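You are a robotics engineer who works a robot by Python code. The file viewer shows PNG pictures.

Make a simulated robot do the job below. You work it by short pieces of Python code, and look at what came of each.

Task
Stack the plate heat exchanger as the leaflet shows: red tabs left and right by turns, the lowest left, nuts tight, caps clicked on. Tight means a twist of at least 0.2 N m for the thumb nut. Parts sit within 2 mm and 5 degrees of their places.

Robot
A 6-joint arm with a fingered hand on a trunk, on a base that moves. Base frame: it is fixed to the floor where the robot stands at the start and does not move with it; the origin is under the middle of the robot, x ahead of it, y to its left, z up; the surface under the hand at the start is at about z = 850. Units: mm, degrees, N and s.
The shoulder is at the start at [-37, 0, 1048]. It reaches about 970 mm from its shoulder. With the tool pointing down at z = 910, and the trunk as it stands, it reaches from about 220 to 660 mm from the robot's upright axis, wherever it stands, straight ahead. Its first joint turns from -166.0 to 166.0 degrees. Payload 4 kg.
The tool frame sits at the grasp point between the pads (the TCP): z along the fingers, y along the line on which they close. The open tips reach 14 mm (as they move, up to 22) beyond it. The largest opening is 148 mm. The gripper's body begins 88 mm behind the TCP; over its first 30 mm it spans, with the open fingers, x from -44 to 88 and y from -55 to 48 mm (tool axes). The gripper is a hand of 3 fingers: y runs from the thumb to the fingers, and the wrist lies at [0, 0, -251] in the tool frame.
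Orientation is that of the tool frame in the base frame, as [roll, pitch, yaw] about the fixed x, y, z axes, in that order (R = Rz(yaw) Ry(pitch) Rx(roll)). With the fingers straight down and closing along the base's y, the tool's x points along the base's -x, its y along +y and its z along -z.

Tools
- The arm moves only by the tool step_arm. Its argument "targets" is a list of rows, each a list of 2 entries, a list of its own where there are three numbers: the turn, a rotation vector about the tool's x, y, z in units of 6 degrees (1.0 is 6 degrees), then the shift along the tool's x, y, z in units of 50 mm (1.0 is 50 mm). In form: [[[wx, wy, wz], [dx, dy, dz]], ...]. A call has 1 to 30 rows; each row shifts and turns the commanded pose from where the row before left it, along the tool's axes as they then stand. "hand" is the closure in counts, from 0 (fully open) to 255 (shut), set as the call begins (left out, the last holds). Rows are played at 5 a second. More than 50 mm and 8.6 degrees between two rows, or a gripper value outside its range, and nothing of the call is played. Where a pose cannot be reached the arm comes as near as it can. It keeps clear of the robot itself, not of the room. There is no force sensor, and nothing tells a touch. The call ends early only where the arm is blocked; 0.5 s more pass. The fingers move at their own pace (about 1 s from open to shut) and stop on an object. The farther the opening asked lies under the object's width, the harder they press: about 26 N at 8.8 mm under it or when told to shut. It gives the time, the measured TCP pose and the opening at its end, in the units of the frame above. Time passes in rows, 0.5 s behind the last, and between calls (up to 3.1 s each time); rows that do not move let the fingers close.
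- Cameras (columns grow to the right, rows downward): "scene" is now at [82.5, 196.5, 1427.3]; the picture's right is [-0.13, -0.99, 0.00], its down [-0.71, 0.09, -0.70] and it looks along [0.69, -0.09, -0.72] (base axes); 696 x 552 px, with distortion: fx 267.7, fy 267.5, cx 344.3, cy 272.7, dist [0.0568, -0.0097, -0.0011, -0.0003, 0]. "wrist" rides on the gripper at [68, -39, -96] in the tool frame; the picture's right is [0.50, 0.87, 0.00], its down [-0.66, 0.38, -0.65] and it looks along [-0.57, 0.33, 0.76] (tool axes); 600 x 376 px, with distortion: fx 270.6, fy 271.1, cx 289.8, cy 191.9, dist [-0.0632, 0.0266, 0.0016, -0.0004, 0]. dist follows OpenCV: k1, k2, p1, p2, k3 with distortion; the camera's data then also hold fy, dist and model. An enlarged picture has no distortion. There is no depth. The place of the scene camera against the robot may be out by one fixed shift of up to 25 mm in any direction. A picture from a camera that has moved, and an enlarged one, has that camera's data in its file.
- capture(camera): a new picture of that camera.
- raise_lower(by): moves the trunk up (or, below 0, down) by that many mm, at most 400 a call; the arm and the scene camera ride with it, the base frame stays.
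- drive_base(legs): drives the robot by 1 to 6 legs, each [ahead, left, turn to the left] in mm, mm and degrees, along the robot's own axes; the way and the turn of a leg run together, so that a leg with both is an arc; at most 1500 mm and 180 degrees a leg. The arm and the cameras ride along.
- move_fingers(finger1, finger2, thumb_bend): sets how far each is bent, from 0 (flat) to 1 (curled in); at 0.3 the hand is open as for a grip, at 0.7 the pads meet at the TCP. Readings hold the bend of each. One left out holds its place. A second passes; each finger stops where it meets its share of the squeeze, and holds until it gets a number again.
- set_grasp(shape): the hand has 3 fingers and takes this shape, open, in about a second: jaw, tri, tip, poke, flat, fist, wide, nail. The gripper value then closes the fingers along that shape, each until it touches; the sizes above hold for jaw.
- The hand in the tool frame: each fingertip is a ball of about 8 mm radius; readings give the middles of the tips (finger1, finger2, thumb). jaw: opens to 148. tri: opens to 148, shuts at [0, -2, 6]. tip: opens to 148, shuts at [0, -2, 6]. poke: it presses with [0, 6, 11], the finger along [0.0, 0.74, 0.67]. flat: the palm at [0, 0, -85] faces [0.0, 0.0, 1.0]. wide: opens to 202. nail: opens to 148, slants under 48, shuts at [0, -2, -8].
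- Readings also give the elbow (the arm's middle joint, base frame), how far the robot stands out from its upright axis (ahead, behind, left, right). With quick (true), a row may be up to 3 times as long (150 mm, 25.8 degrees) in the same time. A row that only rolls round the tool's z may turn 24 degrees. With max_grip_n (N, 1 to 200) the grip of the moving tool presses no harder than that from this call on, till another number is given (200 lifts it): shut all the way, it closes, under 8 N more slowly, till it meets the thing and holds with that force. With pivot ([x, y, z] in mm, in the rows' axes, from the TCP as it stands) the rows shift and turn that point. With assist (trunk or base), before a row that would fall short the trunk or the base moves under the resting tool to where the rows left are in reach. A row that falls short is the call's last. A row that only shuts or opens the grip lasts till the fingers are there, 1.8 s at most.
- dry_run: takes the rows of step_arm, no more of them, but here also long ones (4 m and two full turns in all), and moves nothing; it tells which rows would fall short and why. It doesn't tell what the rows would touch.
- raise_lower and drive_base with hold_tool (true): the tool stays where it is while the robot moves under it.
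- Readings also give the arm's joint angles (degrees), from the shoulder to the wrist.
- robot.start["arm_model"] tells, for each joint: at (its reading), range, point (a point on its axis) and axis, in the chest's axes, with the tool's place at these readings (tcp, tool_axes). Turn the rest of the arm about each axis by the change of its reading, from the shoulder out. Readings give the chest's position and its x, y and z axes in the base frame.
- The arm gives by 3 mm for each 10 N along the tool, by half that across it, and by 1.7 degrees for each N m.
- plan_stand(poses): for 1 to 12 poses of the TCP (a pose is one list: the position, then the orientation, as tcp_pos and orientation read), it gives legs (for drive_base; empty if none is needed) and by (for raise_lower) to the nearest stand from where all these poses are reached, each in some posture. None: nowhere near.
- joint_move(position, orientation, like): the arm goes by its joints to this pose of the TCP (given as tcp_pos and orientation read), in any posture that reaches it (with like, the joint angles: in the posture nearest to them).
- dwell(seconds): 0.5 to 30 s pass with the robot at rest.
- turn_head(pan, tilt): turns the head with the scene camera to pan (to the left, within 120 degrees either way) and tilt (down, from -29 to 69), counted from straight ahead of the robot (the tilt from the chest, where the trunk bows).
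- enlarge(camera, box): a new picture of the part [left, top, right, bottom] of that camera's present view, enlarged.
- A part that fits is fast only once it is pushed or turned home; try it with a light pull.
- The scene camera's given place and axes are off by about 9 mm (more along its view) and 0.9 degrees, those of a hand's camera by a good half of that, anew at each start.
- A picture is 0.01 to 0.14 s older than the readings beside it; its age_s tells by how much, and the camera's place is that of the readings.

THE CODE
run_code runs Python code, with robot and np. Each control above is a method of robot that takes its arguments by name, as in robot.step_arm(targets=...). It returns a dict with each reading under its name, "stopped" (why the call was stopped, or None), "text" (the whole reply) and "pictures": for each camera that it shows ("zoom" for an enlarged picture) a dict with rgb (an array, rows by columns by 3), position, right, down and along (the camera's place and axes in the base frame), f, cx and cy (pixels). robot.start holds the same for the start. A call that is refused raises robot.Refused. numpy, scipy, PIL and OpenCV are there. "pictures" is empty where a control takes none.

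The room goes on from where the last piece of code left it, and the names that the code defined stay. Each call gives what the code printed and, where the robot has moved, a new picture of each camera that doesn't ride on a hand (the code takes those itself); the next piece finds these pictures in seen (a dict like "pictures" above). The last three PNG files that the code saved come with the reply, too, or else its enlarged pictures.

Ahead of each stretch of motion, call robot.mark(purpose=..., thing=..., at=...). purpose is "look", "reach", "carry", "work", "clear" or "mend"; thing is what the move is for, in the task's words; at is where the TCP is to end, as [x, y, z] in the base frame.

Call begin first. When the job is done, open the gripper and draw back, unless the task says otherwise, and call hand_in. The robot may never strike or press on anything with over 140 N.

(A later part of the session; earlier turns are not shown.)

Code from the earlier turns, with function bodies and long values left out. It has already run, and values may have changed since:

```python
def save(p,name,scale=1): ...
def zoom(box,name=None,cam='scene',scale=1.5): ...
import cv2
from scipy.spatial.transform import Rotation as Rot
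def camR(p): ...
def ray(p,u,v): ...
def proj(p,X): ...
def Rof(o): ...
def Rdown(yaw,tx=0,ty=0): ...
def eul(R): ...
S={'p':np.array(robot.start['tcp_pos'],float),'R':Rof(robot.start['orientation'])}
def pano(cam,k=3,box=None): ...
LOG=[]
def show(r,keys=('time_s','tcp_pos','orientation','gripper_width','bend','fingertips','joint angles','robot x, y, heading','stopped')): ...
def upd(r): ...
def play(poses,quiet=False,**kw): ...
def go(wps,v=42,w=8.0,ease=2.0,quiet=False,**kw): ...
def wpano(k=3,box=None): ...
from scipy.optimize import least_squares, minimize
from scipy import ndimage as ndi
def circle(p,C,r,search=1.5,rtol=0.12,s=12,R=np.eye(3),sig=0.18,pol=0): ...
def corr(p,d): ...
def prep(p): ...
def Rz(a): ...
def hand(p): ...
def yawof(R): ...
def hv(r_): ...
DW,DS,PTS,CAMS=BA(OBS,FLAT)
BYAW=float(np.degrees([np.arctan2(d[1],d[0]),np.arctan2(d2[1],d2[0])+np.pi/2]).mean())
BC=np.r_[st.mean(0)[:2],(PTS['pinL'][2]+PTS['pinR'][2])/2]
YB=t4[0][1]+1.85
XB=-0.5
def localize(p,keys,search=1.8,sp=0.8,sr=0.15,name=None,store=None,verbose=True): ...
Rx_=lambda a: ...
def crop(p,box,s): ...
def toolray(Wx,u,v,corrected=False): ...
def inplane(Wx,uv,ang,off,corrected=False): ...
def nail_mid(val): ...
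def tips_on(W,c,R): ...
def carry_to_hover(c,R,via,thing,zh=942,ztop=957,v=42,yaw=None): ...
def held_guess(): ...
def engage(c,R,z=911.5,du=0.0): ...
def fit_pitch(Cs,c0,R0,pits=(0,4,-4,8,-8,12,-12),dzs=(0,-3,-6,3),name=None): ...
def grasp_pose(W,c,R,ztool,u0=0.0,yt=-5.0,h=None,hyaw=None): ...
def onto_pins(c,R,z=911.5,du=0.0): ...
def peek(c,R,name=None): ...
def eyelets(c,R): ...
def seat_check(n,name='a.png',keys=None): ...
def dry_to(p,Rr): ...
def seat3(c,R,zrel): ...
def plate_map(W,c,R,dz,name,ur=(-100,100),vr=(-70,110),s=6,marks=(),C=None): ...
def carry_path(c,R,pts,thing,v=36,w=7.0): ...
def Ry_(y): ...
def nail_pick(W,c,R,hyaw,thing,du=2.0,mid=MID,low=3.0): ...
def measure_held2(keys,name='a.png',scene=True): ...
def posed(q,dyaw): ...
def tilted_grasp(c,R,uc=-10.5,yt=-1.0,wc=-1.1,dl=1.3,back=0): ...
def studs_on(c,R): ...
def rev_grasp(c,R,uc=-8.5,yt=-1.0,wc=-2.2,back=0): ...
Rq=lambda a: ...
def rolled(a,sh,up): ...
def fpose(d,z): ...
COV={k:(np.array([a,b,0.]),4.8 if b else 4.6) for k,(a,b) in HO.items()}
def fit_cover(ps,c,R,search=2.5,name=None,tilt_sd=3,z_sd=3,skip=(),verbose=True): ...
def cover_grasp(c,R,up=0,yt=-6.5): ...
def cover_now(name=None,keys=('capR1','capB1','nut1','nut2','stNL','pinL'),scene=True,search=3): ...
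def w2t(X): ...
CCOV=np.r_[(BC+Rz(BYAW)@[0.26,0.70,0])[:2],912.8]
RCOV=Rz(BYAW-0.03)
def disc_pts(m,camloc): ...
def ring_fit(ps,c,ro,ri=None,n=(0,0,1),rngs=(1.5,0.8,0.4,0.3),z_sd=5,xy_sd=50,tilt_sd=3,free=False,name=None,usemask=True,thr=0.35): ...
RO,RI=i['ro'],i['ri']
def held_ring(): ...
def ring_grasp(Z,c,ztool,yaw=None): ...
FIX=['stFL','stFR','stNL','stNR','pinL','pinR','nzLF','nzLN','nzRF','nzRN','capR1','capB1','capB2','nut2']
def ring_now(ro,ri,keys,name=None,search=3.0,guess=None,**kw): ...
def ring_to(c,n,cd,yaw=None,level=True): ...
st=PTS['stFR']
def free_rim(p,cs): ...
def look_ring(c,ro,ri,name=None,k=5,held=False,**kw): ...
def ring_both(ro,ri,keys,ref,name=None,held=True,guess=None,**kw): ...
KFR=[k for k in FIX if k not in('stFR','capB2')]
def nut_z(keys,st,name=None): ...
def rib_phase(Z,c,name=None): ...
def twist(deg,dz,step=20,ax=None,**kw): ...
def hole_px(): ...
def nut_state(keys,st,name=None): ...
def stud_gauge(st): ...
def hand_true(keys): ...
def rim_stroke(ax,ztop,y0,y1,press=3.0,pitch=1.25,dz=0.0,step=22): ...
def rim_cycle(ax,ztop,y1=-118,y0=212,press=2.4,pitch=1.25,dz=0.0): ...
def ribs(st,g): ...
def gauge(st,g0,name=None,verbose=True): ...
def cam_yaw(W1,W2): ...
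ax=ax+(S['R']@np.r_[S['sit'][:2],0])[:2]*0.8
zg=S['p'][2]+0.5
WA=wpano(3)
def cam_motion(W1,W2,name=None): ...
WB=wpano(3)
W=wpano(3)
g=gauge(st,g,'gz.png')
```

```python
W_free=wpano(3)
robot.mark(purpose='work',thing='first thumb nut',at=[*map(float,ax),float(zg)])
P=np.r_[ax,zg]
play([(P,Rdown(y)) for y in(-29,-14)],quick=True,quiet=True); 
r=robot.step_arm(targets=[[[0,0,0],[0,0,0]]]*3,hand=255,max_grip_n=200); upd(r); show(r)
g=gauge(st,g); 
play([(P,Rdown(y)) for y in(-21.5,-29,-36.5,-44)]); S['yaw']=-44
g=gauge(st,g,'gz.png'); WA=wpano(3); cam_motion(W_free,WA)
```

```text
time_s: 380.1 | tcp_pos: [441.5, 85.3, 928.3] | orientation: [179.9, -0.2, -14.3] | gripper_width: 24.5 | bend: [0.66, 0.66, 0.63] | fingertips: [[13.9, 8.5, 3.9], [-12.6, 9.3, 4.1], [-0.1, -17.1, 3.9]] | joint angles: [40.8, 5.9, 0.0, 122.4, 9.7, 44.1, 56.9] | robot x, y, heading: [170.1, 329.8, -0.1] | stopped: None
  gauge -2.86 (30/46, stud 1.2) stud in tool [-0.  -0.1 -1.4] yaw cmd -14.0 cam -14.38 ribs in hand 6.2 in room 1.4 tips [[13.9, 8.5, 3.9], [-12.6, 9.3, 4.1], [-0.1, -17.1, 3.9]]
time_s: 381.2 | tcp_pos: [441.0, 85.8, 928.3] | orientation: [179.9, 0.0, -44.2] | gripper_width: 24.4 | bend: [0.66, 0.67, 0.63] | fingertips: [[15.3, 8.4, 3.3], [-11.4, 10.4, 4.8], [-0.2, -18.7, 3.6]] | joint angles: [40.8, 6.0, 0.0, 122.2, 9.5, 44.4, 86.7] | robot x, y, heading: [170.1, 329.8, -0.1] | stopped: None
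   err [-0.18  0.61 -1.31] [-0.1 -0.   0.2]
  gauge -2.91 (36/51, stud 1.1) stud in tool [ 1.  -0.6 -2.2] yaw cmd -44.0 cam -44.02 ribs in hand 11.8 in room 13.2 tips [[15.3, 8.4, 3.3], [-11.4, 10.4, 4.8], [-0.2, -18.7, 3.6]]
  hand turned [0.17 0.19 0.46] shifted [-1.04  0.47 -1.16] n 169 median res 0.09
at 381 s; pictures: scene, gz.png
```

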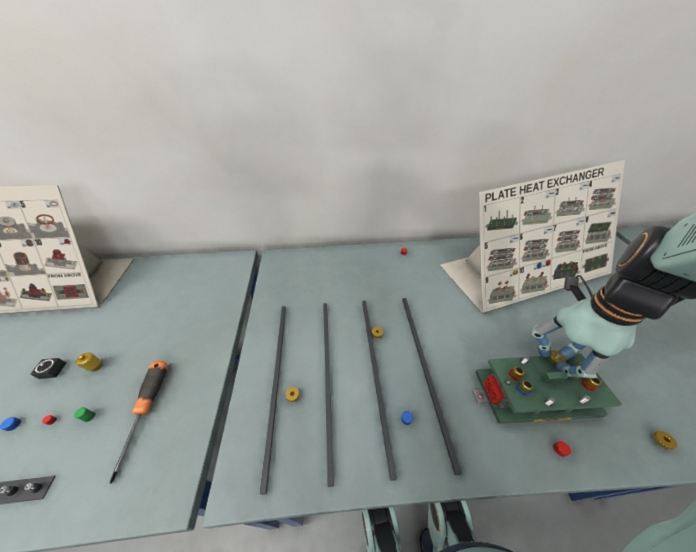

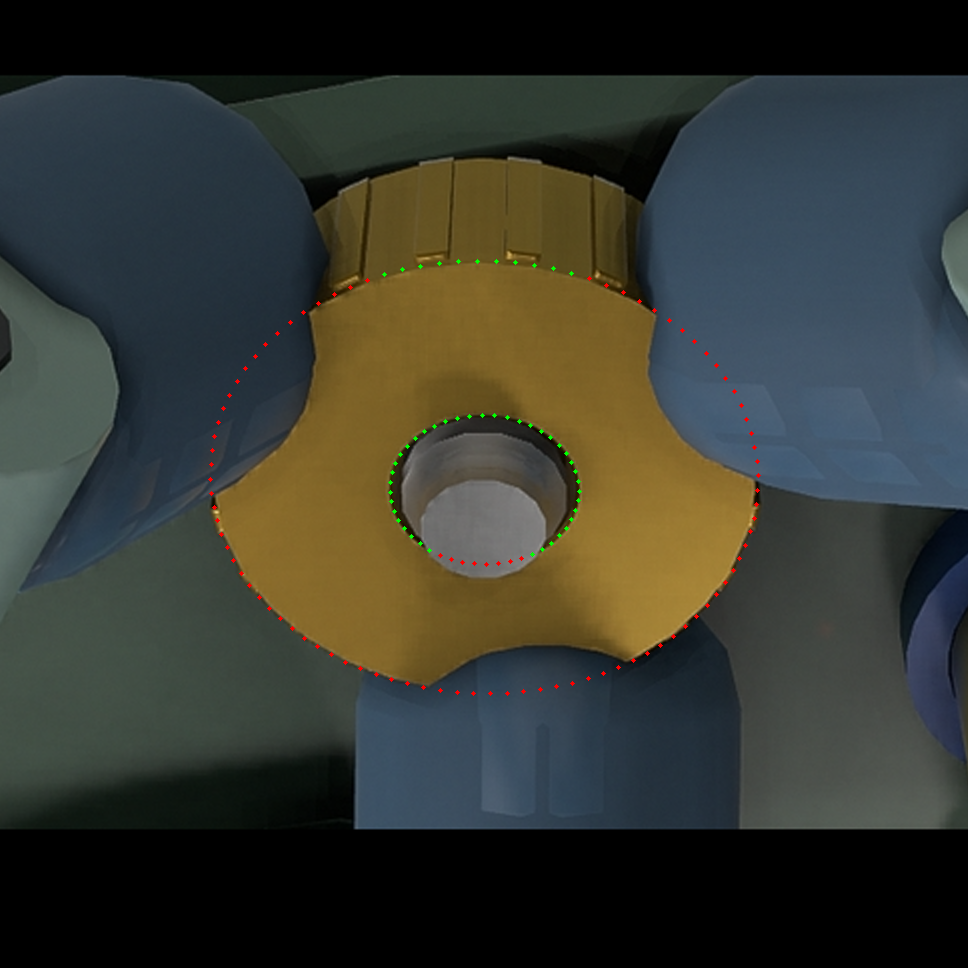

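```python
def nut_face(W,c,px=20,R_=15):
    C=corr(W,DW); x=np.arange(-R_,R_,1/px); X,Y=np.meshgrid(x,x)
    uv=proj(C,c+np.stack([-Y,-X,0*X],-1)).astype(np.float32); return cv2.remap(W['rgb'],uv[...,0],uv[...,1],cv2.INTER_CUBIC)
ims=[]
for W in(W_free,WA):
    C=corr(W,DW); cc_,nn,i=ring_fit([C],st+[-1,0,-2.8],RO,RI,rngs=(2.5,1,0.5),z_sd=0.05,tilt_sd=0.05); print(cc_,i['inl'])
    im=nut_face(W,cc_); gg=np.log(im.astype(float)[...,:2].mean(-1)+5); hp_=ndi.gaussian_filter(gg,2)-ndi.gaussian_filter(gg,14)
    ims.append(np.vstack([im,np.repeat(np.clip(128+hp_*5000,0,255).astype(np.uint8)[...,None],3,-1)]))
from PIL import Image
Image.fromarray(np.hstack(ims)).save('faces.png')
```

```text
[443.07  85.08 926.69] 68
[442.91  83.77 926.7 ] 58
at 381 s; pictures: faces.png
```

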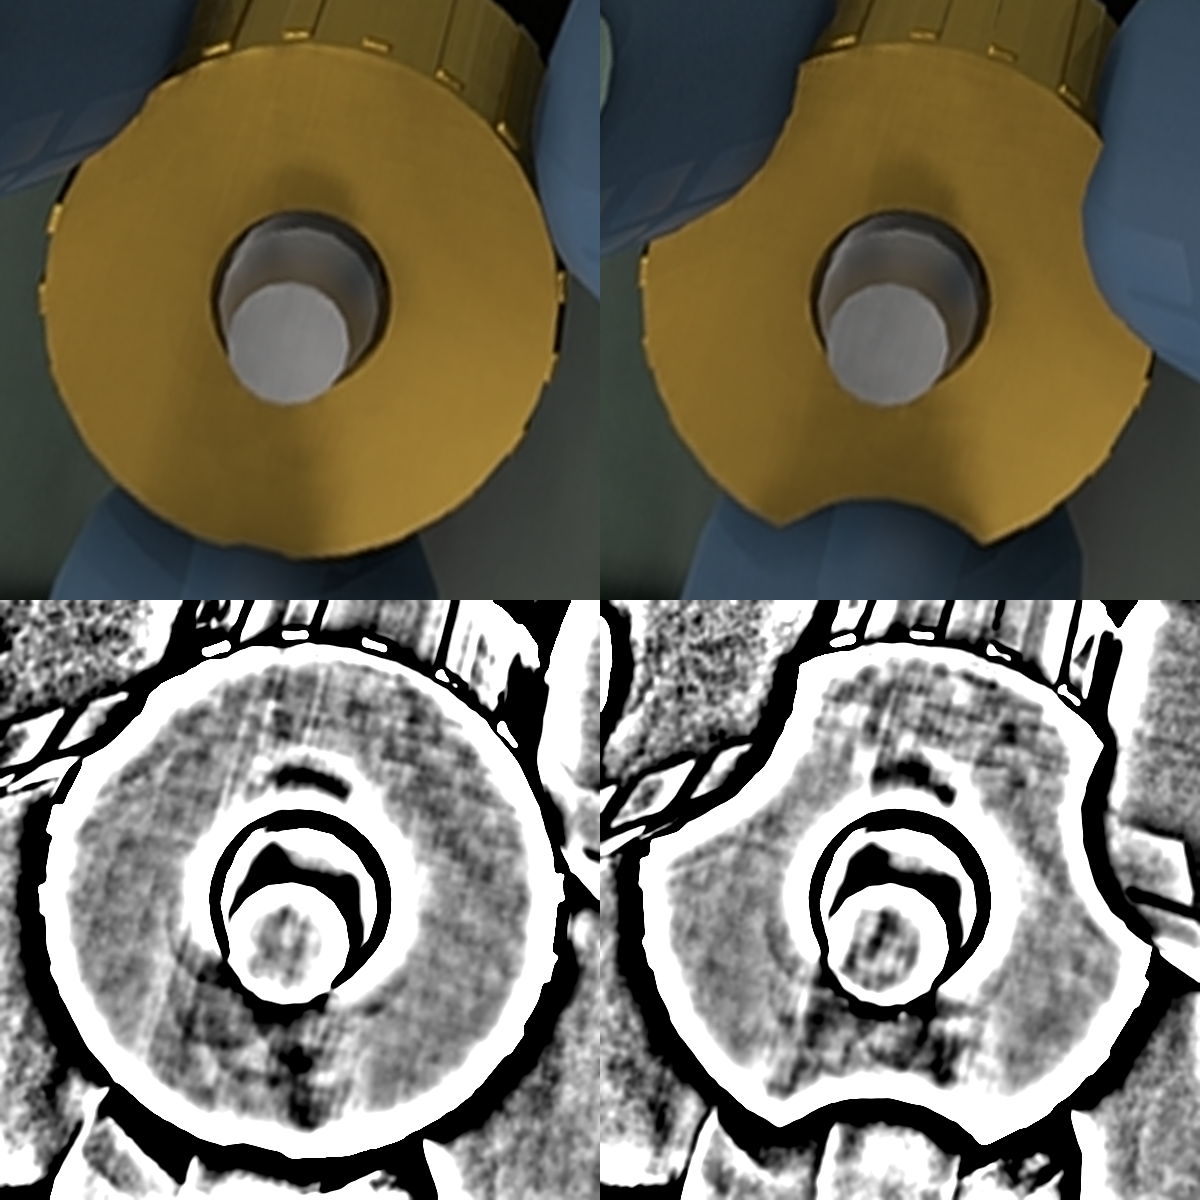

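```python
robot.mark(purpose='work',thing='first thumb nut',at=[*map(float,ax),float(zg)])
r=robot.step_arm(targets=[[[0,0,0],[0,0,0]]],hand=hv(22),max_grip_n=200); upd(r)
WB=wpano(3); cam_motion(WA,WB); cam_motion(W_free,WB); g=gauge(st,g)
play([(P,Rdown(y)) for y in(-29,-14)],quick=True,quiet=True); 
r=robot.step_arm(targets=[[[0,0,0],[0,0,0]]]*3,hand=255,max_grip_n=200); upd(r)
g=gauge(st,g); strips=[S['rib'][2]]
for y in(-21.5,-29,-36.5,-44):
    play([(P,Rdown(y))],quiet=True); g=gauge(st,g); strips.append(S['rib'][2])
S['yaw']=-44; WA2=wpano(3); cam_motion(WB,WA2)
Image.fromarray(cv2.resize(np.vstack(strips),None,fx=2,fy=3)).save('strips.png'); save(WA2,'w_now.png',0.6)
```

```text
hand turned [-0.04 -0.04 -0.39] shifted [ 0.6  -0.28  0.69] n 178 median res 0.06
  hand turned [0.12 0.14 0.07] shifted [-0.31  0.14 -0.26] n 175 median res 0.09
  gauge -2.95 (42/50, stud 1.2) stud in tool [-0.2 -0.1 -0.7] yaw cmd -44.0 cam -44.09 ribs in hand 11.3 in room 12.7 tips [[16.7, 9.3, 5.4], [-13.9, 12.3, 4.0], [0.5, -19.9, 4.7]]
  gauge -2.82 (36/48, stud 1.2) stud in tool [ 0.5  0.8 -1.1] yaw cmd -14.0 cam -14.26 ribs in hand 0.3 in room 14.2 tips [[16.1, 8.9, 5.4], [-14.3, 7.8, 4.5], [0.2, -17.7, 3.7]]
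  gauge -2.78 (38/49, stud 0.9) stud in tool [ 0.8  0.6 -2.3] yaw cmd -21.5 cam -21.53 ribs in hand 6.4 in room 13.1 tips [[16.0, 8.3, 4.4], [-14.2, 8.8, 3.9], [-0.1, -17.3, 4.0]]
  gauge -2.90 (32/51, stud 0.8) stud in tool [-0.3  0.9 -1.2] yaw cmd -29.0 cam -29.07 ribs in hand 13.4 in room 12.4 tips [[15.9, 6.5, 3.5], [-13.2, 9.7, 3.7], [-0.1, -17.3, 4.0]]
  gauge -3.10 (31/47, stud 1.0) stud in tool [-0.7  1.1 -0.8] yaw cmd -36.5 cam -36.55 ribs in hand 7.1 in room 16.7 tips [[15.5, 7.4, 4.3], [-13.2, 9.7, 3.7], [-0.1, -17.3, 4.0]]
  gauge -3.13 (35/49, stud 1.2) stud in tool [-1.6  1.  -0.6] yaw cmd -44.0 cam -44.16 ribs in hand 9.2 in room 10.8 tips [[15.8, 8.2, 4.0], [-15.8, 8.9, 5.3], [-0.1, -17.3, 4.0]]
  hand turned [-0.12 -0.15  0.26] shifted [ 1.09  0.1  -0.63] n 172 median res 0.06
at 387 s; pictures: scene, strips.png, w_now.png
```

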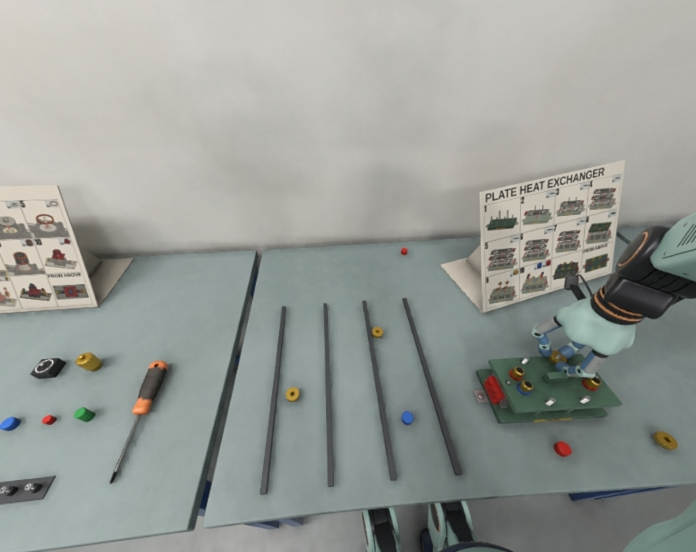

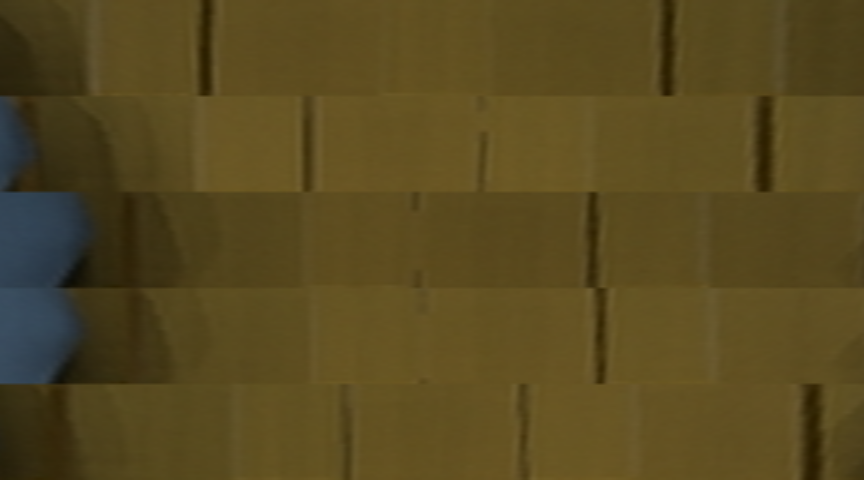

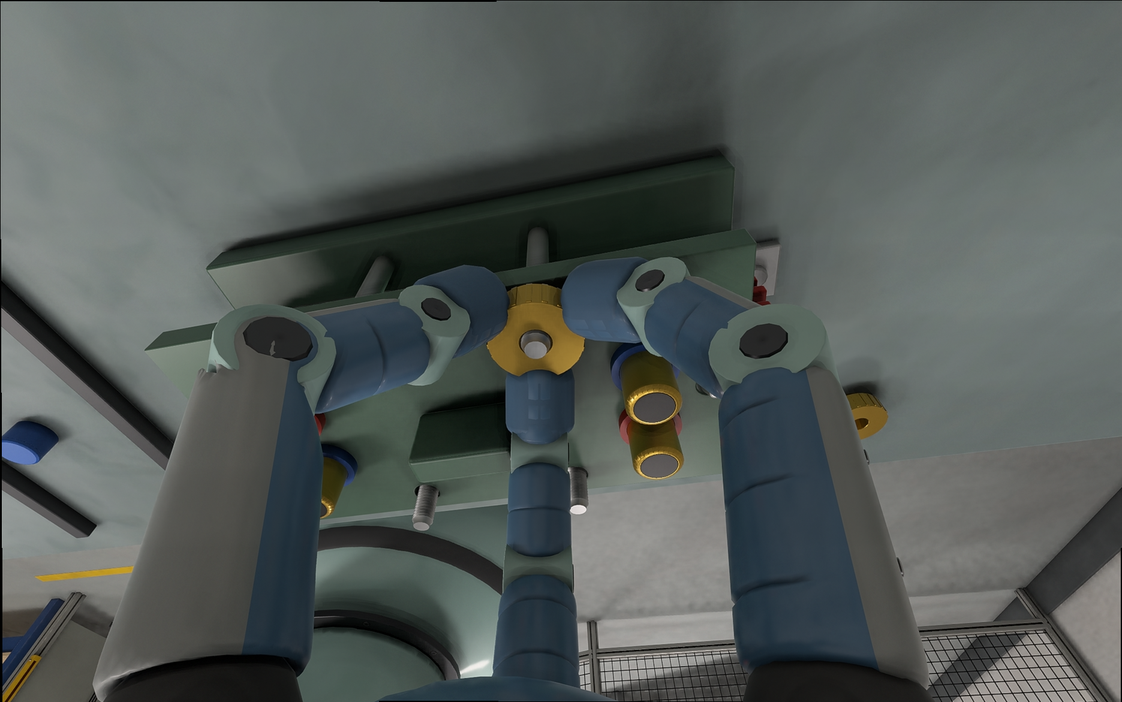

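```python
def lag_abs(W,keys):
    C0=corr(W,DW); C=localize(C0,keys,search=3.5,sp=3,sr=1.0,verbose=False); hp,hR=hand(W); D=camR(C)@camR(C0).T
    return yawof(D@hR)-yawof(W['cmd'][1]), (C['position']+D@(hp+hR@[XB,YB,0]-C0['position']))
print(KFR)
for n_,W in(('free',W_free),('A',WA),('B',WB),('A2',WA2)):
    l,p=lag_abs(W,KFR); print(n_,round(l,2),p-st)
```

```text
['stFL', 'stNL', 'stNR', 'pinL', 'pinR', 'nzLF', 'nzLN', 'nzRF', 'nzRN', 'capR1', 'capB1', 'nut2']
free -0.5 [ 0.36 -0.87  0.82]
A -0.05 [-0.67 -0.44 -0.16]
B -0.42 [ 0.11 -0.7   0.41]
A2 -0.08 [ 1.38 -0.6  -0.51]
at 387 s; pictures: none, as the robot has not moved
```

```python
def fang(): 
    t=S['tips']; return np.degrees(np.arctan2(t[:,1],t[:,0])).round(0),np.linalg.norm(t[:,:2],axis=1).round(1)
REC=[]
def probe(tag,keys=None,stud=None):
    global g
    keys=KFR if keys is None else keys; stud=st if stud is None else stud
    g=gauge(stud,g,verbose=False); W=wpano(3); l,p=lag_abs(W,keys); REC.append(dict(tag=tag,W=W,Z=S['Z'],strip=S['rib'][2],g=g,l=l,p=p))
    print('%-8s yaw %.1f lag %.2f hand-stud %s gauge %.2f ribs hand %.1f room %.1f fingers %s %s'%(tag,yawof(S['R']),l,(p-stud).round(1),g,S['rib'][0],S['rib'][1],*fang()))
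robot.mark(purpose='work',thing='first thumb nut',at=[*map(float,ax),float(zg)])
r=robot.step_arm(targets=[[[0,0,0],[0,0,0]]],hand=hv(22),max_grip_n=200); upd(r); probe('open')
play([(P,Rdown(y)) for y in(-29,-14)],quick=True,quiet=True); probe('back')
r=robot.step_arm(targets=[[[0,0,0],[0,0,0]]]*3,hand=255,max_grip_n=200); upd(r); probe('shut')
for y in(-20,-26,-32,-38,-44):
    play([(P,Rdown(y))],quiet=True); probe('turn')
Image.fromarray(cv2.resize(np.vstack([a['strip'] for a in REC]),None,fx=2,fy=3)).save('strips.png')
Image.fromarray(np.vstack([np.hstack([cv2.resize(a['Z']['rgb'],(480,301),interpolation=cv2.INTER_AREA) for a in REC[i:i+4]]) for i in(0,4)])).save('seq.png')
```

```text
open     yaw -44.0 lag -0.34 hand-stud [ 1.3 -0.6 -0.1] gauge -3.13 ribs hand 8.8 room 10.4 fingers [ 23. 146. -88.] [18.6 20.  19. ]
back     yaw -14.0 lag -0.14 hand-stud [-0.2  0.7 -1.4] gauge -2.88 ribs hand 15.4 room 11.2 fingers [ 37. 150. -88.] [19.4 19.6 19. ]
shut     yaw -14.0 lag -0.09 hand-stud [-0.3  0.2 -1.9] gauge -2.90 ribs hand 15.7 room 11.1 fingers [ 36. 146. -89.] [17.8 16.6 17.3]
turn     yaw -20.0 lag 0.58 hand-stud [-0.4  0.1 -1.6] gauge -3.02 ribs hand 1.8 room 9.1 fingers [ 32. 142. -89.] [16.5 16.5 17.3]
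turn     yaw -26.0 lag 0.95 hand-stud [-1.7  0.1 -2.7] gauge -3.02 ribs hand 1.9 room 3.5 fingers [ 32. 142. -89.] [16.5 16.5 17.3]
turn     yaw -32.0 lag -0.14 hand-stud [-3.  -1.  -2.5] gauge -2.89 ribs hand 1.7 room 15.4 fingers [ 32. 147. -89.] [16.5 16.4 17.3]
turn     yaw -38.0 lag -0.96 hand-stud [ 1.6 -1.1 -0.6] gauge -3.13 ribs hand 2.0 room 9.4 fingers [ 32. 147. -90.] [16.5 16.4 18.1]
turn     yaw -44.0 lag 0.73 hand-stud [-0.1 -0.3 -1. ] gauge -3.29 ribs hand 17.6 room 1.1 fingers [ 35. 151. -90.] [16.6 15.9 16.8]
at 393 s; pictures: scene, strips.png, seq.png
```

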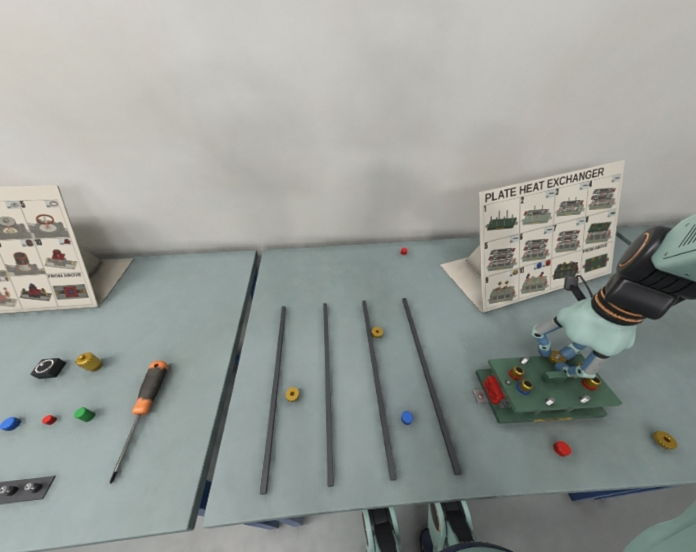

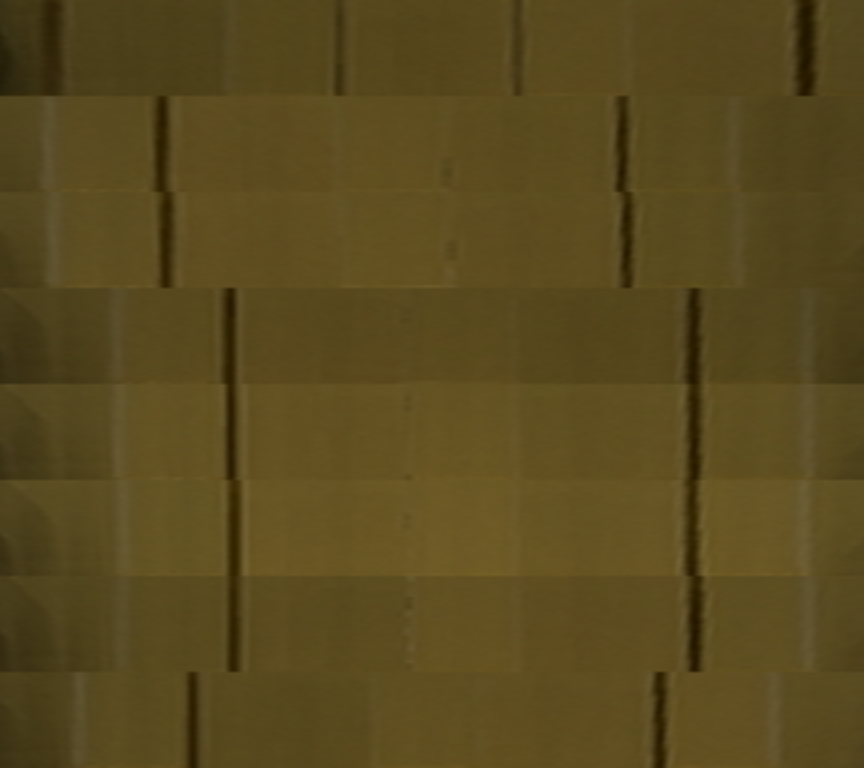

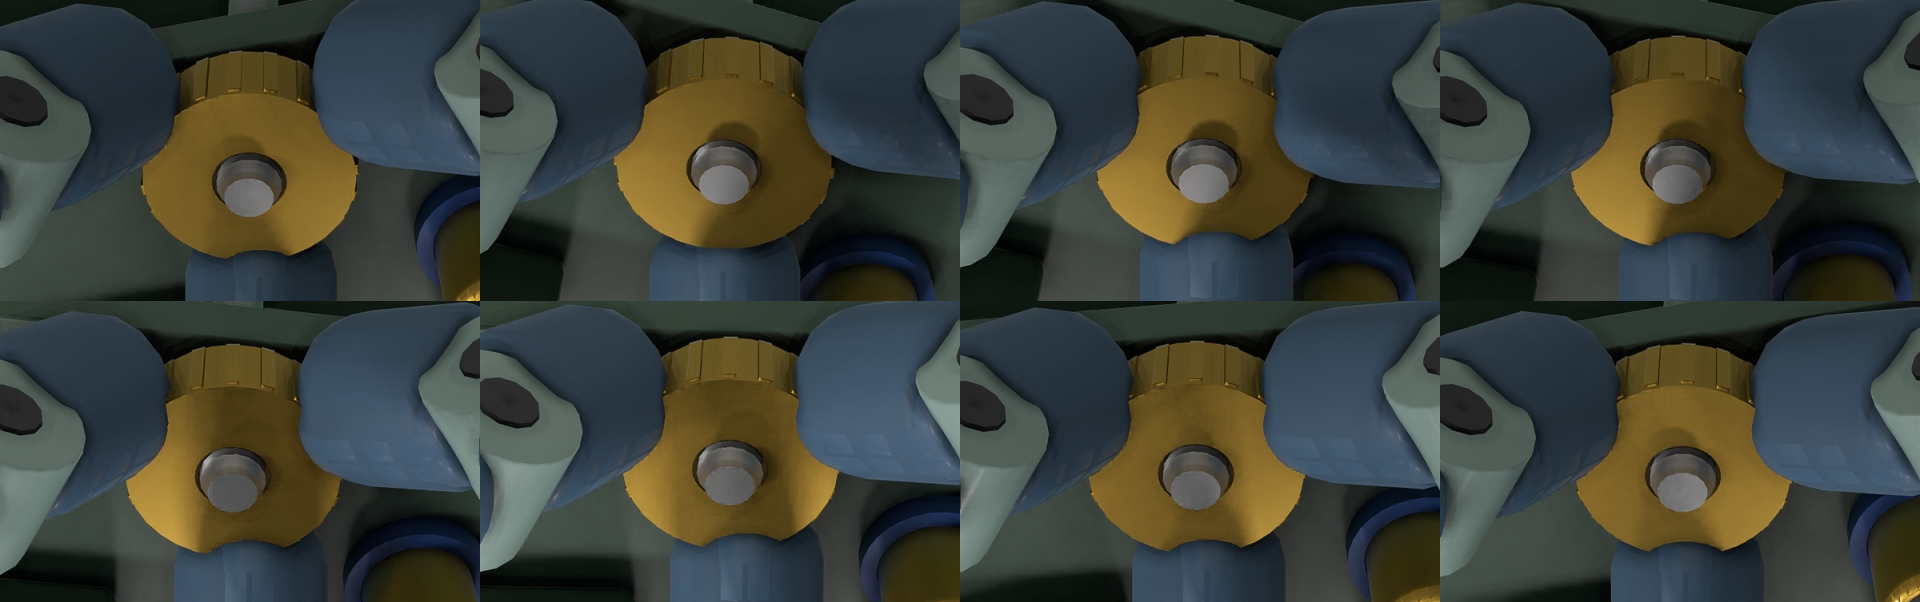

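```python
cam_motion(WA2,REC[0]['W']); cam_motion(W_free,REC[0]['W']); cam_motion(W_free,REC[-1]['W']); cam_motion(REC[0]['W'],REC[-1]['W']); cam_motion(REC[1]['W'],REC[2]['W'])
save(REC[5]['W'],'w_now.png',0.7)
```

```text
hand turned [-0.    0.01 -0.26] shifted [-0.04 -0.05  0.46] n 162 median res 0.06
  hand turned [-0.01 -0.01  0.06] shifted [ 0.78  0.17 -0.44] n 172 median res 0.07
  hand turned [ 0.29 -0.01  1.03] shifted [-0.66  0.42 -0.96] n 139 median res 0.14
  hand turned [ 0.3  -0.01  0.96] shifted [-1.13  0.24 -0.44] n 136 median res 0.1
  hand turned [0.02 0.01 0.04] shifted [-0.2  -0.49 -0.53] n 96 median res 0.14
at 393 s; pictures: w_now.png
```

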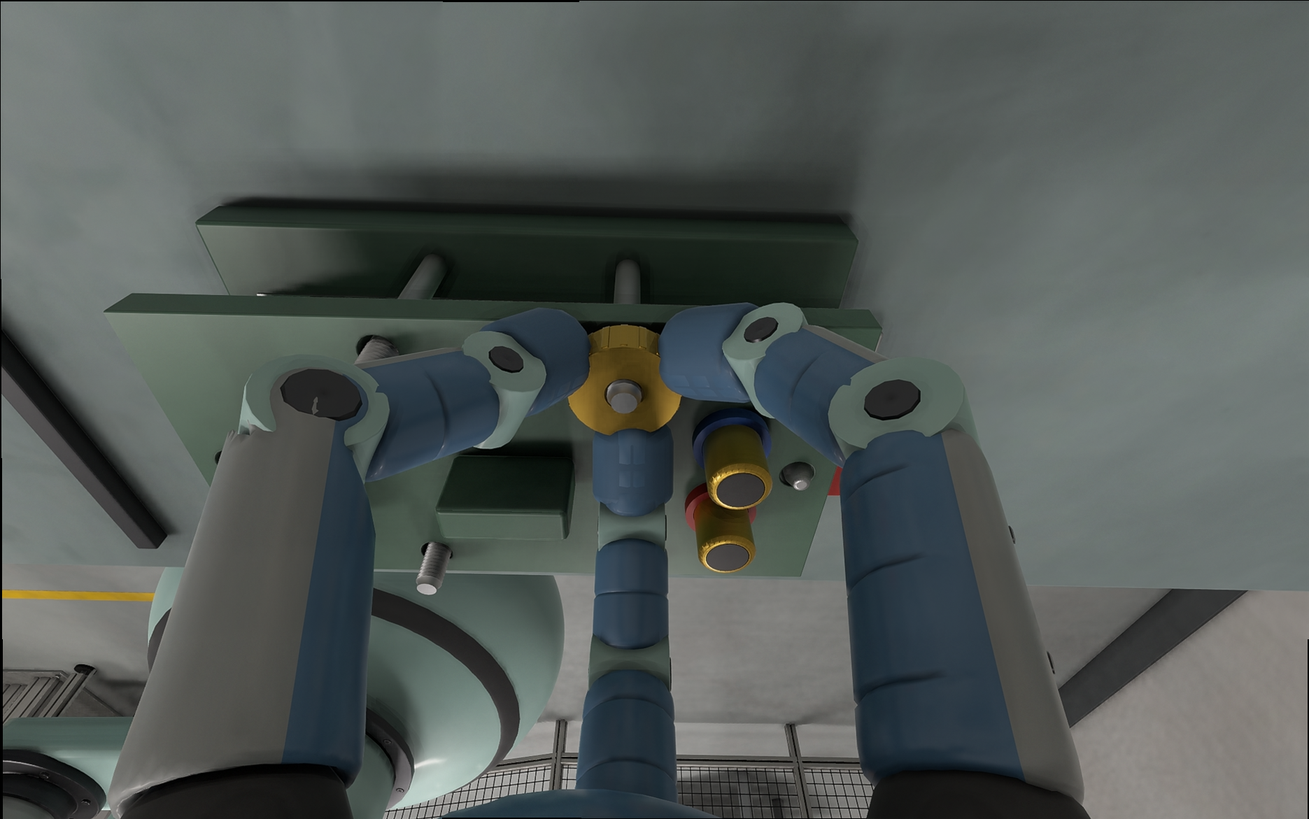

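```python
def flow_pic(W1,W2,name):
    cl=cv2.createCLAHE(3.0,(8,8)); g1,g2=[cl.apply(cv2.GaussianBlur(cv2.cvtColor(w['rgb'],cv2.COLOR_RGB2GRAY),(0,0),1.0)) for w in(W1,W2)]
    p=cv2.goodFeaturesToTrack(g1,500,0.03,14,blockSize=7); q,ok,er=cv2.calcOpticalFlowPyrLK(g1,g2,p,None,winSize=(25,25),maxLevel=3); b,_,_=cv2.calcOpticalFlowPyrLK(g2,g1,q,None,winSize=(25,25),maxLevel=3)
    k=(ok[:,0]>0)&(np.linalg.norm(b-p,axis=2)[:,0]<0.15); im=W1['rgb'].copy()
    for a,c in zip(p[k,0],q[k,0]): cv2.arrowedLine(im,tuple(map(int,a)),tuple(map(int,a+4*(c-a))),(255,0,0),2)
    Image.fromarray(im).resize((im.shape[1]*3//4,im.shape[0]*3//4)).save(name)
flow_pic(W_free,REC[-1]['W'],'flow.png')
Sp=pano('scene',6,[460,320,640,440]); CS=localize(corr(Sp,DS),FIX+['stFL','stNL','stNR','pinL','pinR'],search=3.5,sp=2,sr=0.2); print(FIX); save(Sp,'sc.png',1)
```

```text
loc [ 2.21  0.28 -0.26  0.04 -0.13  0.12] {'stFL': 0.1, 'stFR': 0.4, 'stNL': 0.4, 'stNR': 0.7, 'pinL': 0.6, 'pinR': 1.0, 'nzLF': 6.1, 'nzLN': 7.5, 'nzRN': 9.5}
['stFL', 'stFR', 'stNL', 'stNR', 'pinL', 'pinR', 'nzLF', 'nzLN', 'nzRF', 'nzRN', 'capR1', 'capB1', 'capB2', 'nut2']
at 393 s; pictures: flow.png, sc.png
```

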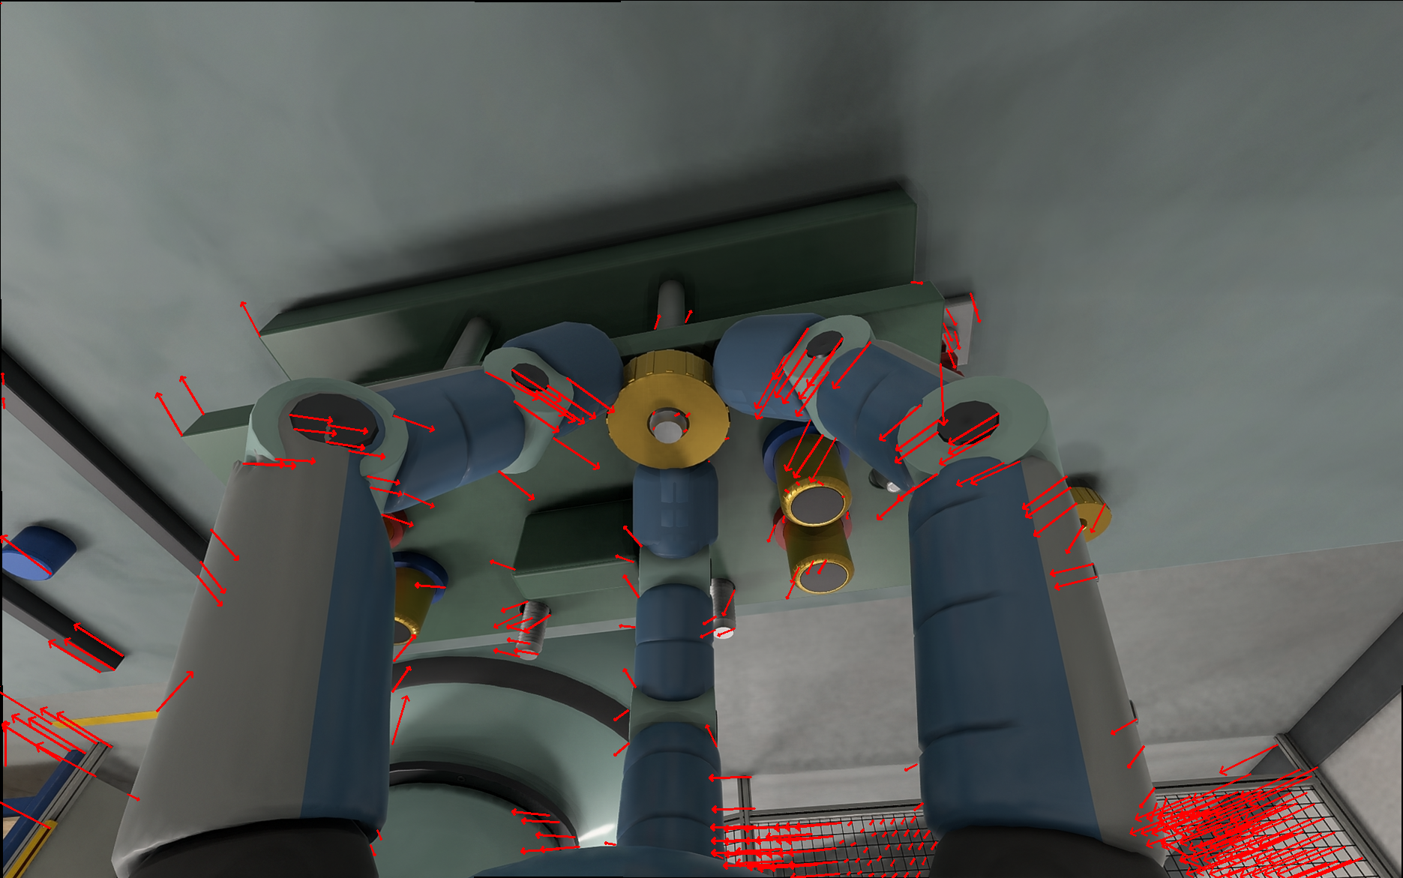

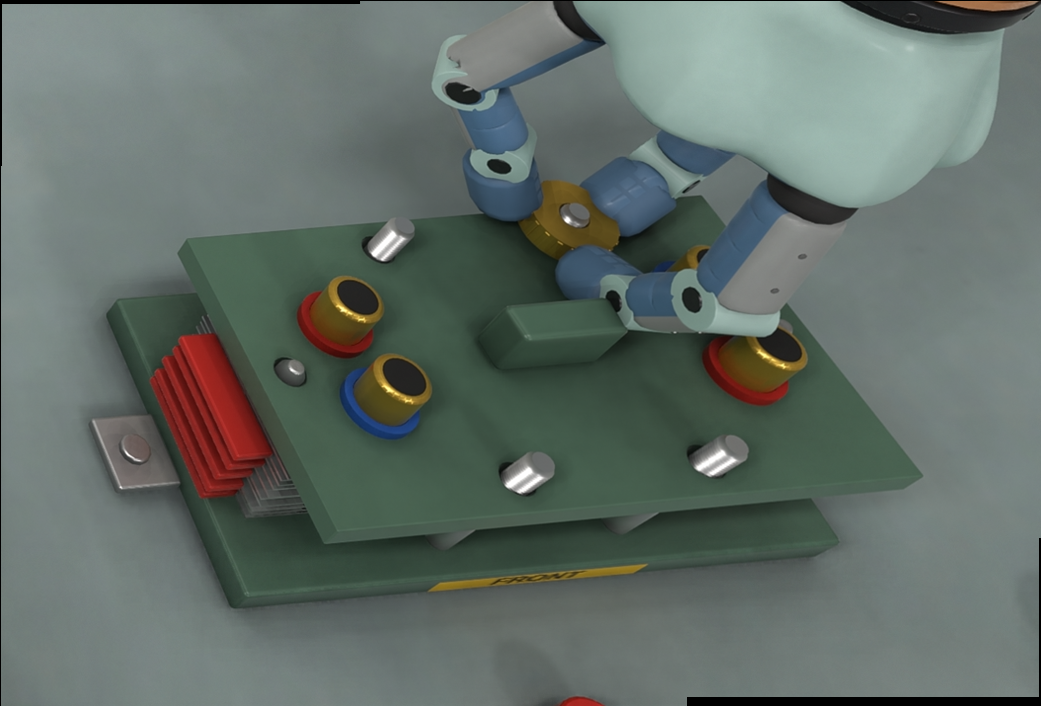

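```python
STUDS=['stFL','stFR','stNL','stNR','pinL','pinR']
CS=localize(corr(Sp,DS),STUDS,search=3.5,sp=2,sr=0.2)
W=REC[-1]['W']; CW=localize(corr(W,DW),STUDS+['capB2','nut2','capR1'],search=3.5,sp=2,sr=1.0,name='loc.png')
print(CCOV,eul(RCOV),COV)
c_,R_,n_=fit_cover([CS,CW],CCOV,RCOV,search=4,name='cov.png')
c1_,R1_,n_=fit_cover([CS],CCOV,RCOV,search=4)
```

```text
loc [ 2.21  0.28 -0.26  0.04 -0.13  0.12] {'stFL': 0.1, 'stFR': 0.4, 'stNL': 0.4, 'stNR': 0.7, 'pinL': 0.6, 'pinR': 1.0}
  loc [-1.26 -1.53 -0.34  0.07  0.42 -0.35] {'stFL': 17.0, 'stFR': 0.1, 'stNL': 0.1, 'stNR': 0.3, 'pinL': 25.4, 'capB2': 0.0, 'nut2': 0.1, 'capR1': 14.4}
[406.86 116.73 912.8 ] [ 0.    0.   86.72] {'hFL': (array([ 29.9, -37.9,   0. ]), 4.8), 'hNL': (array([29.9, 37.9,  0. ]), 4.8), 'hFR': (array([-29.9, -37.9,   0. ]), 4.8), 'hNR': (array([-29.9,  37.9,   0. ]), 4.8), 'hL': (array([80.7,  0. ,  0. ]), 4.6), 'hR': (array([-80.7,   0. ,   0. ]), 4.6), 'nLF': (array([ 59.9 , -13.  ,  20.43]), 5.85), 'nLN': (array([59.9 , 13.  , 20.43]), 5.85), 'nRF': (array([-59.9 , -13.  ,  20.43]), 5.85), 'nRN': (array([-59.9 ,  13.  ,  20.43]), 5.85)}
  cover [407.93 117.12 913.51] [ 2.41 -0.14 87.  ] {'nLF0': 0.2, 'nLN0': 0.2, 'nRN0': 0.6, 'nRF1': 0.1, 'nRN1': 0.2}
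  cover [408.2  116.54 912.71] [ 2.4  -0.13 86.99] {'nLF0': 0.1, 'nLN0': 0.1, 'nRN0': 0.0}
at 393 s; pictures: loc.png, cov.png
```

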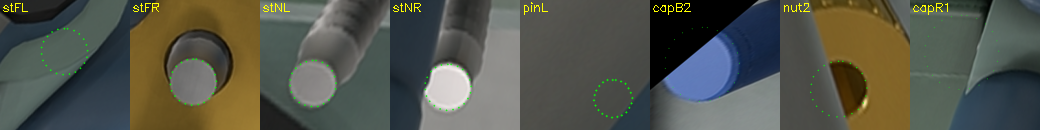

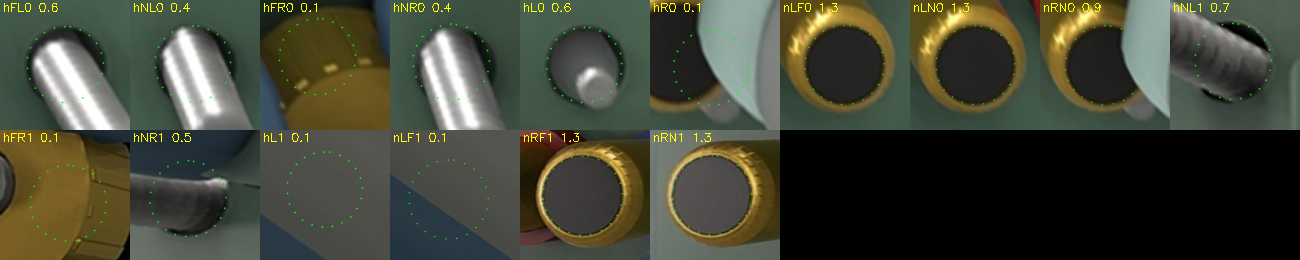

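```python
for n_,W in(('free',W_free),('A',WA),('B',WB),('A2',WA2),('open',REC[0]['W']),('back',REC[1]['W']),('end',REC[-1]['W'])):
    CW=localize(corr(W,DW),['stFR','stNL','stNR','capB2','nut2'],search=3.5,sp=2,sr=1.0,verbose=False)
    out=[]
    for k in('nRF','nRN','nLN','nLF'):
        X=CCOV+RCOV@COV[k][0]; u,v=proj(CW,X); prep(CW)
        uv,Y,rr,vis,sc=circle(CW,X,5.85,search=4,rtol=0.0,pol=1); out.append((k,(Y-X)[:2].round(2).tolist(),round(sc,1)))
    print(n_,out)
Sz=zoom([470,345,530,425],cam='scene'); save(Sz,'a.png',1)
```

```text
free [('nRF', [1.36, 0.4], np.float64(1.3)), ('nRN', [0.99, 0.31], np.float64(1.2)), ('nLN', [0.46, 0.29], np.float64(0.6)), ('nLF', [-2.4, -3.32], np.float64(0.1))]
A [('nRF', [1.56, 0.36], np.float64(1.2)), ('nRN', [0.98, 0.26], np.float64(1.1)), ('nLN', [0.25, 0.59], np.float64(0.4)), ('nLF', [2.33, 1.81], np.float64(0.1))]
B [('nRF', [1.62, 0.36], np.float64(1.1)), ('nRN', [0.81, 0.24], np.float64(1.0)), ('nLN', [0.09, 0.82], np.float64(0.6)), ('nLF', [-1.67, -4.11], np.float64(0.1))]
A2 [('nRF', [1.8, 0.34], np.float64(1.1)), ('nRN', [0.72, 0.21], np.float64(0.9)), ('nLN', [0.01, 0.93], np.float64(0.4)), ('nLF', [-2.02, -2.14], np.float64(0.1))]
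open [('nRF', [1.82, 0.34], np.float64(1.1)), ('nRN', [0.71, 0.21], np.float64(0.9)), ('nLN', [0.09, 0.81], np.float64(0.6)), ('nLF', [-4.01, -2.43], np.float64(0.1))]
back [('nRF', [1.48, 0.26], np.float64(0.9)), ('nRN', [0.95, -0.4], np.float64(0.5)), ('nLN', [0.35, 1.45], np.float64(0.5)), ('nLF', [1.59, 0.43], np.float64(1.0))]
end [('nRF', [2.56, 0.39], np.float64(0.9)), ('nRN', [0.13, 0.15], np.float64(0.8)), ('nLN', [-0.08, 0.93], np.float64(0.3)), ('nLF', [-2.54, -4.13], np.float64(0.1))]
at 393 s; pictures: a.png
```

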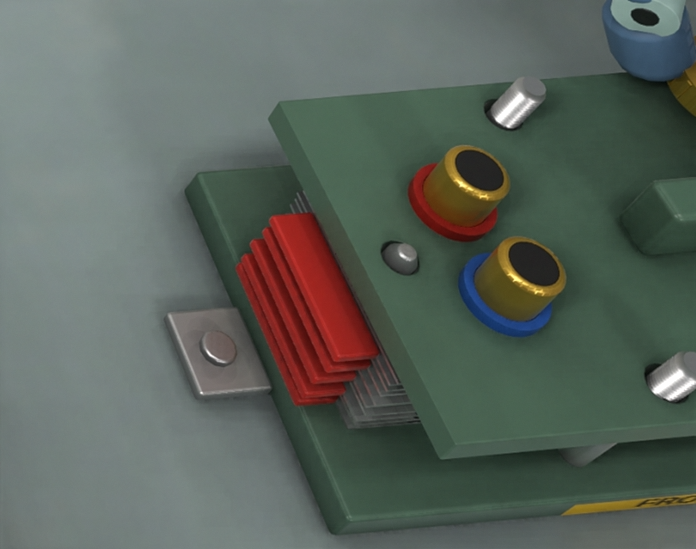

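```python
c2=PTS['nut2'].copy(); print(c2)
robot.mark(purpose='clear',thing='first thumb nut',at=[*map(float,ax),950.])
play([(P,Rdown(-44)),(P+[0,0,8],Rdown(-41)),(P+[0,0,22],Rdown(-35))],hand=hv(22.5),max_grip_n=200,quiet=True)
hov=np.r_[c2[:2],c2[2]+32]
robot.mark(purpose='reach',thing='second thumb nut',at=[*map(float,hov)])
go([([432,76,968],Rdown(-28)),([335,-12,962],Rdown(42)),(hov,Rdown(60))],v=38,w=16,hand=hv(29.5),quick=True)
Z,c,n,t=look_ring(c2,RO,RI,name='ring.png')
Sp=pano('scene',6,[460,320,640,440]); CS=localize(corr(Sp,DS),STUDS,search=3.5,sp=2,sr=0.2); save(Sp,'sc.png',1)
c_,R_,n_=fit_cover([CS],CCOV,RCOV,search=4)
```

```text
[306.01 -45.24 863.24]
time_s: 396.1 | tcp_pos: [305.1, -46.1, 895.1] | orientation: [-180.0, 0.0, 59.9] | gripper_width: 43.3 | bend: [0.59, 0.59, 0.58] | fingertips: [[25.8, 14.3, 6.3], [-24.8, 14.1, 5.8], [-0.1, -29.4, 6.1]] | joint angles: [67.5, 15.8, 0.0, 120.4, 14.7, 40.8, -48.4] | robot x, y, heading: [170.1, 329.8, -0.1] | stopped: None
   err [-0.91 -0.86 -0.14] [0.  0.  0.1]
  ring [306.36 -46.81 863.28] tilt [-0.59  1.67] 81 127 in tool [-1.3  -1.33 30.99] [-1.12  1.29] radii [29.5  28.53 29.4 ] z [6.3 5.8 6.1]
  loc [ 0.19  0.4  -0.13  0.02 -0.    0.03] {'stFL': 0.1, 'stFR': 0.1, 'stNL': 0.1, 'stNR': 0.1, 'pinL': 0.1, 'pinR': 12.3}
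  cover [408.53 116.3  913.95] [ 5.35  0.11 86.83] {'hL0': 0.1, 'nLF0': 0.1, 'nLN0': 0.2, 'nRF0': 0.1, 'nRN0': 0.2}
at 396 s; pictures: scene, ring.png, sc.png
```

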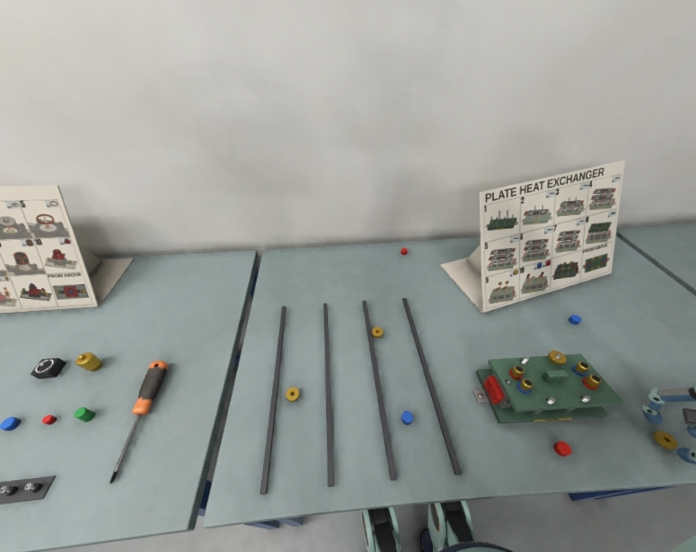

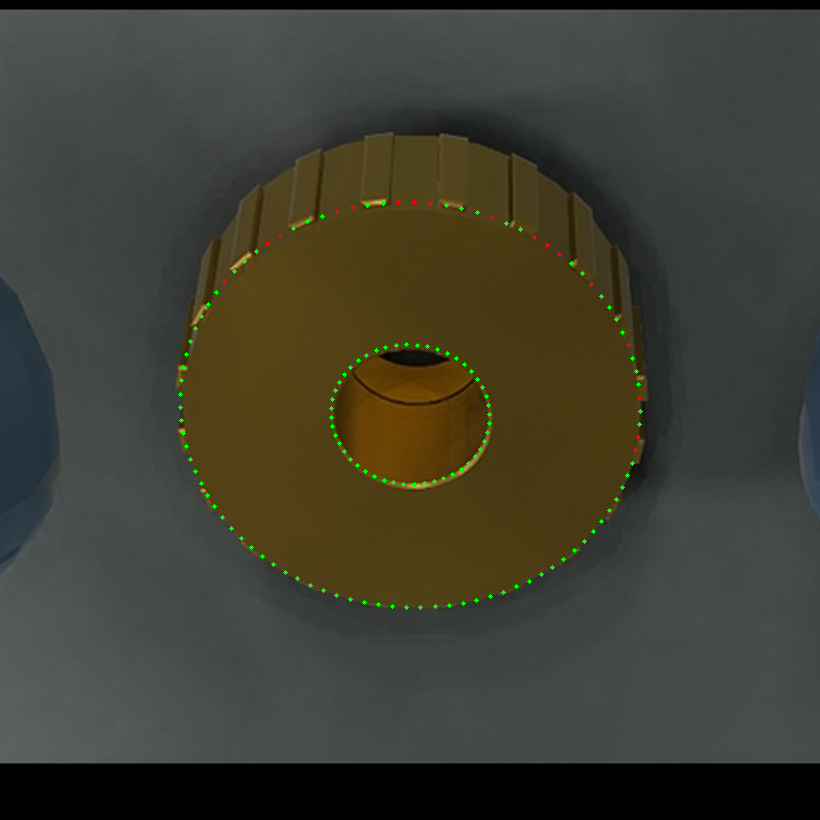

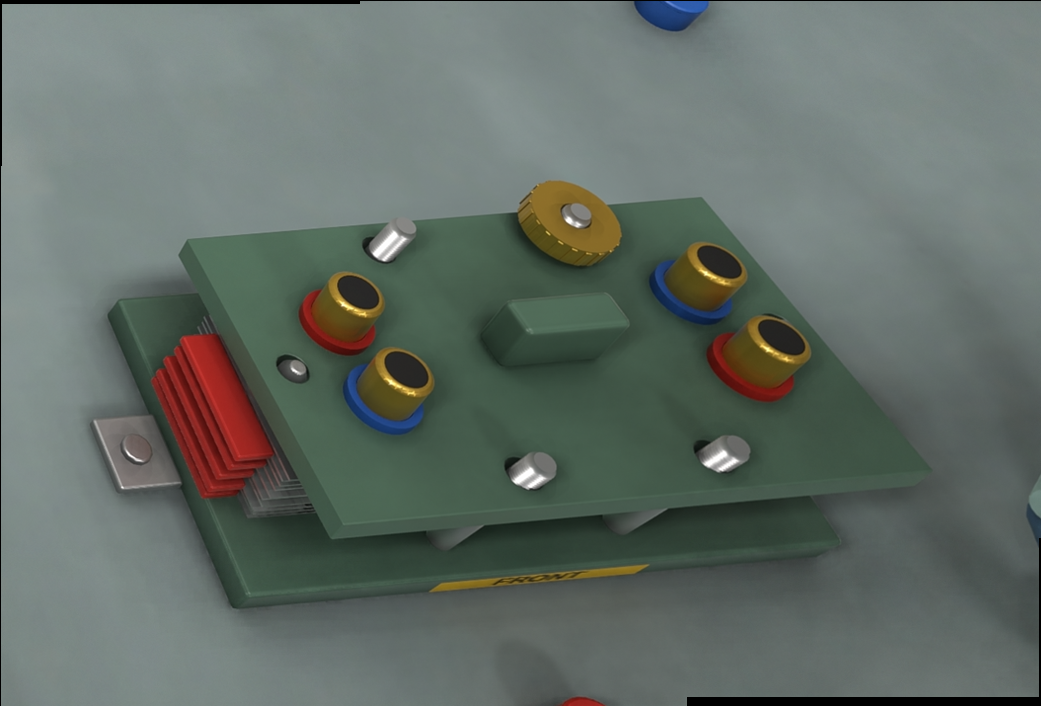

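```python
Z,c,n,t=look_ring(c,RO,RI,tilt_sd=0.1)
pg,Rd=ring_grasp(Z,c,2.8); print(pg)
robot.mark(purpose='reach',thing='second thumb nut',at=[*map(float,pg)])
go([(pg,Rd)],v=16,ease=1.5,quiet=True)
Z,c,n,t=look_ring(c,RO,RI,tilt_sd=0.1)
```

```text
ring [306.37 -47.12 863.17] tilt [-0.02  0.  ] 81 133 in tool [-1.57 -1.16 31.1 ] [ 0.04 -0.03] radii [29.5  28.53 29.4 ] z [6.3 5.8 6.1]
[304.2  -45.44 866.94]
  ring [305.78 -45.62 863.02] tilt [-0.03  0.03] 79 137 in tool [0.19 0.28 3.99] [0.01 0.07] radii [29.5  28.53 29.4 ] z [6.3 5.8 6.1]
at 397 s; pictures: scene, 4360_zoom.png, 4363_zoom.png
```

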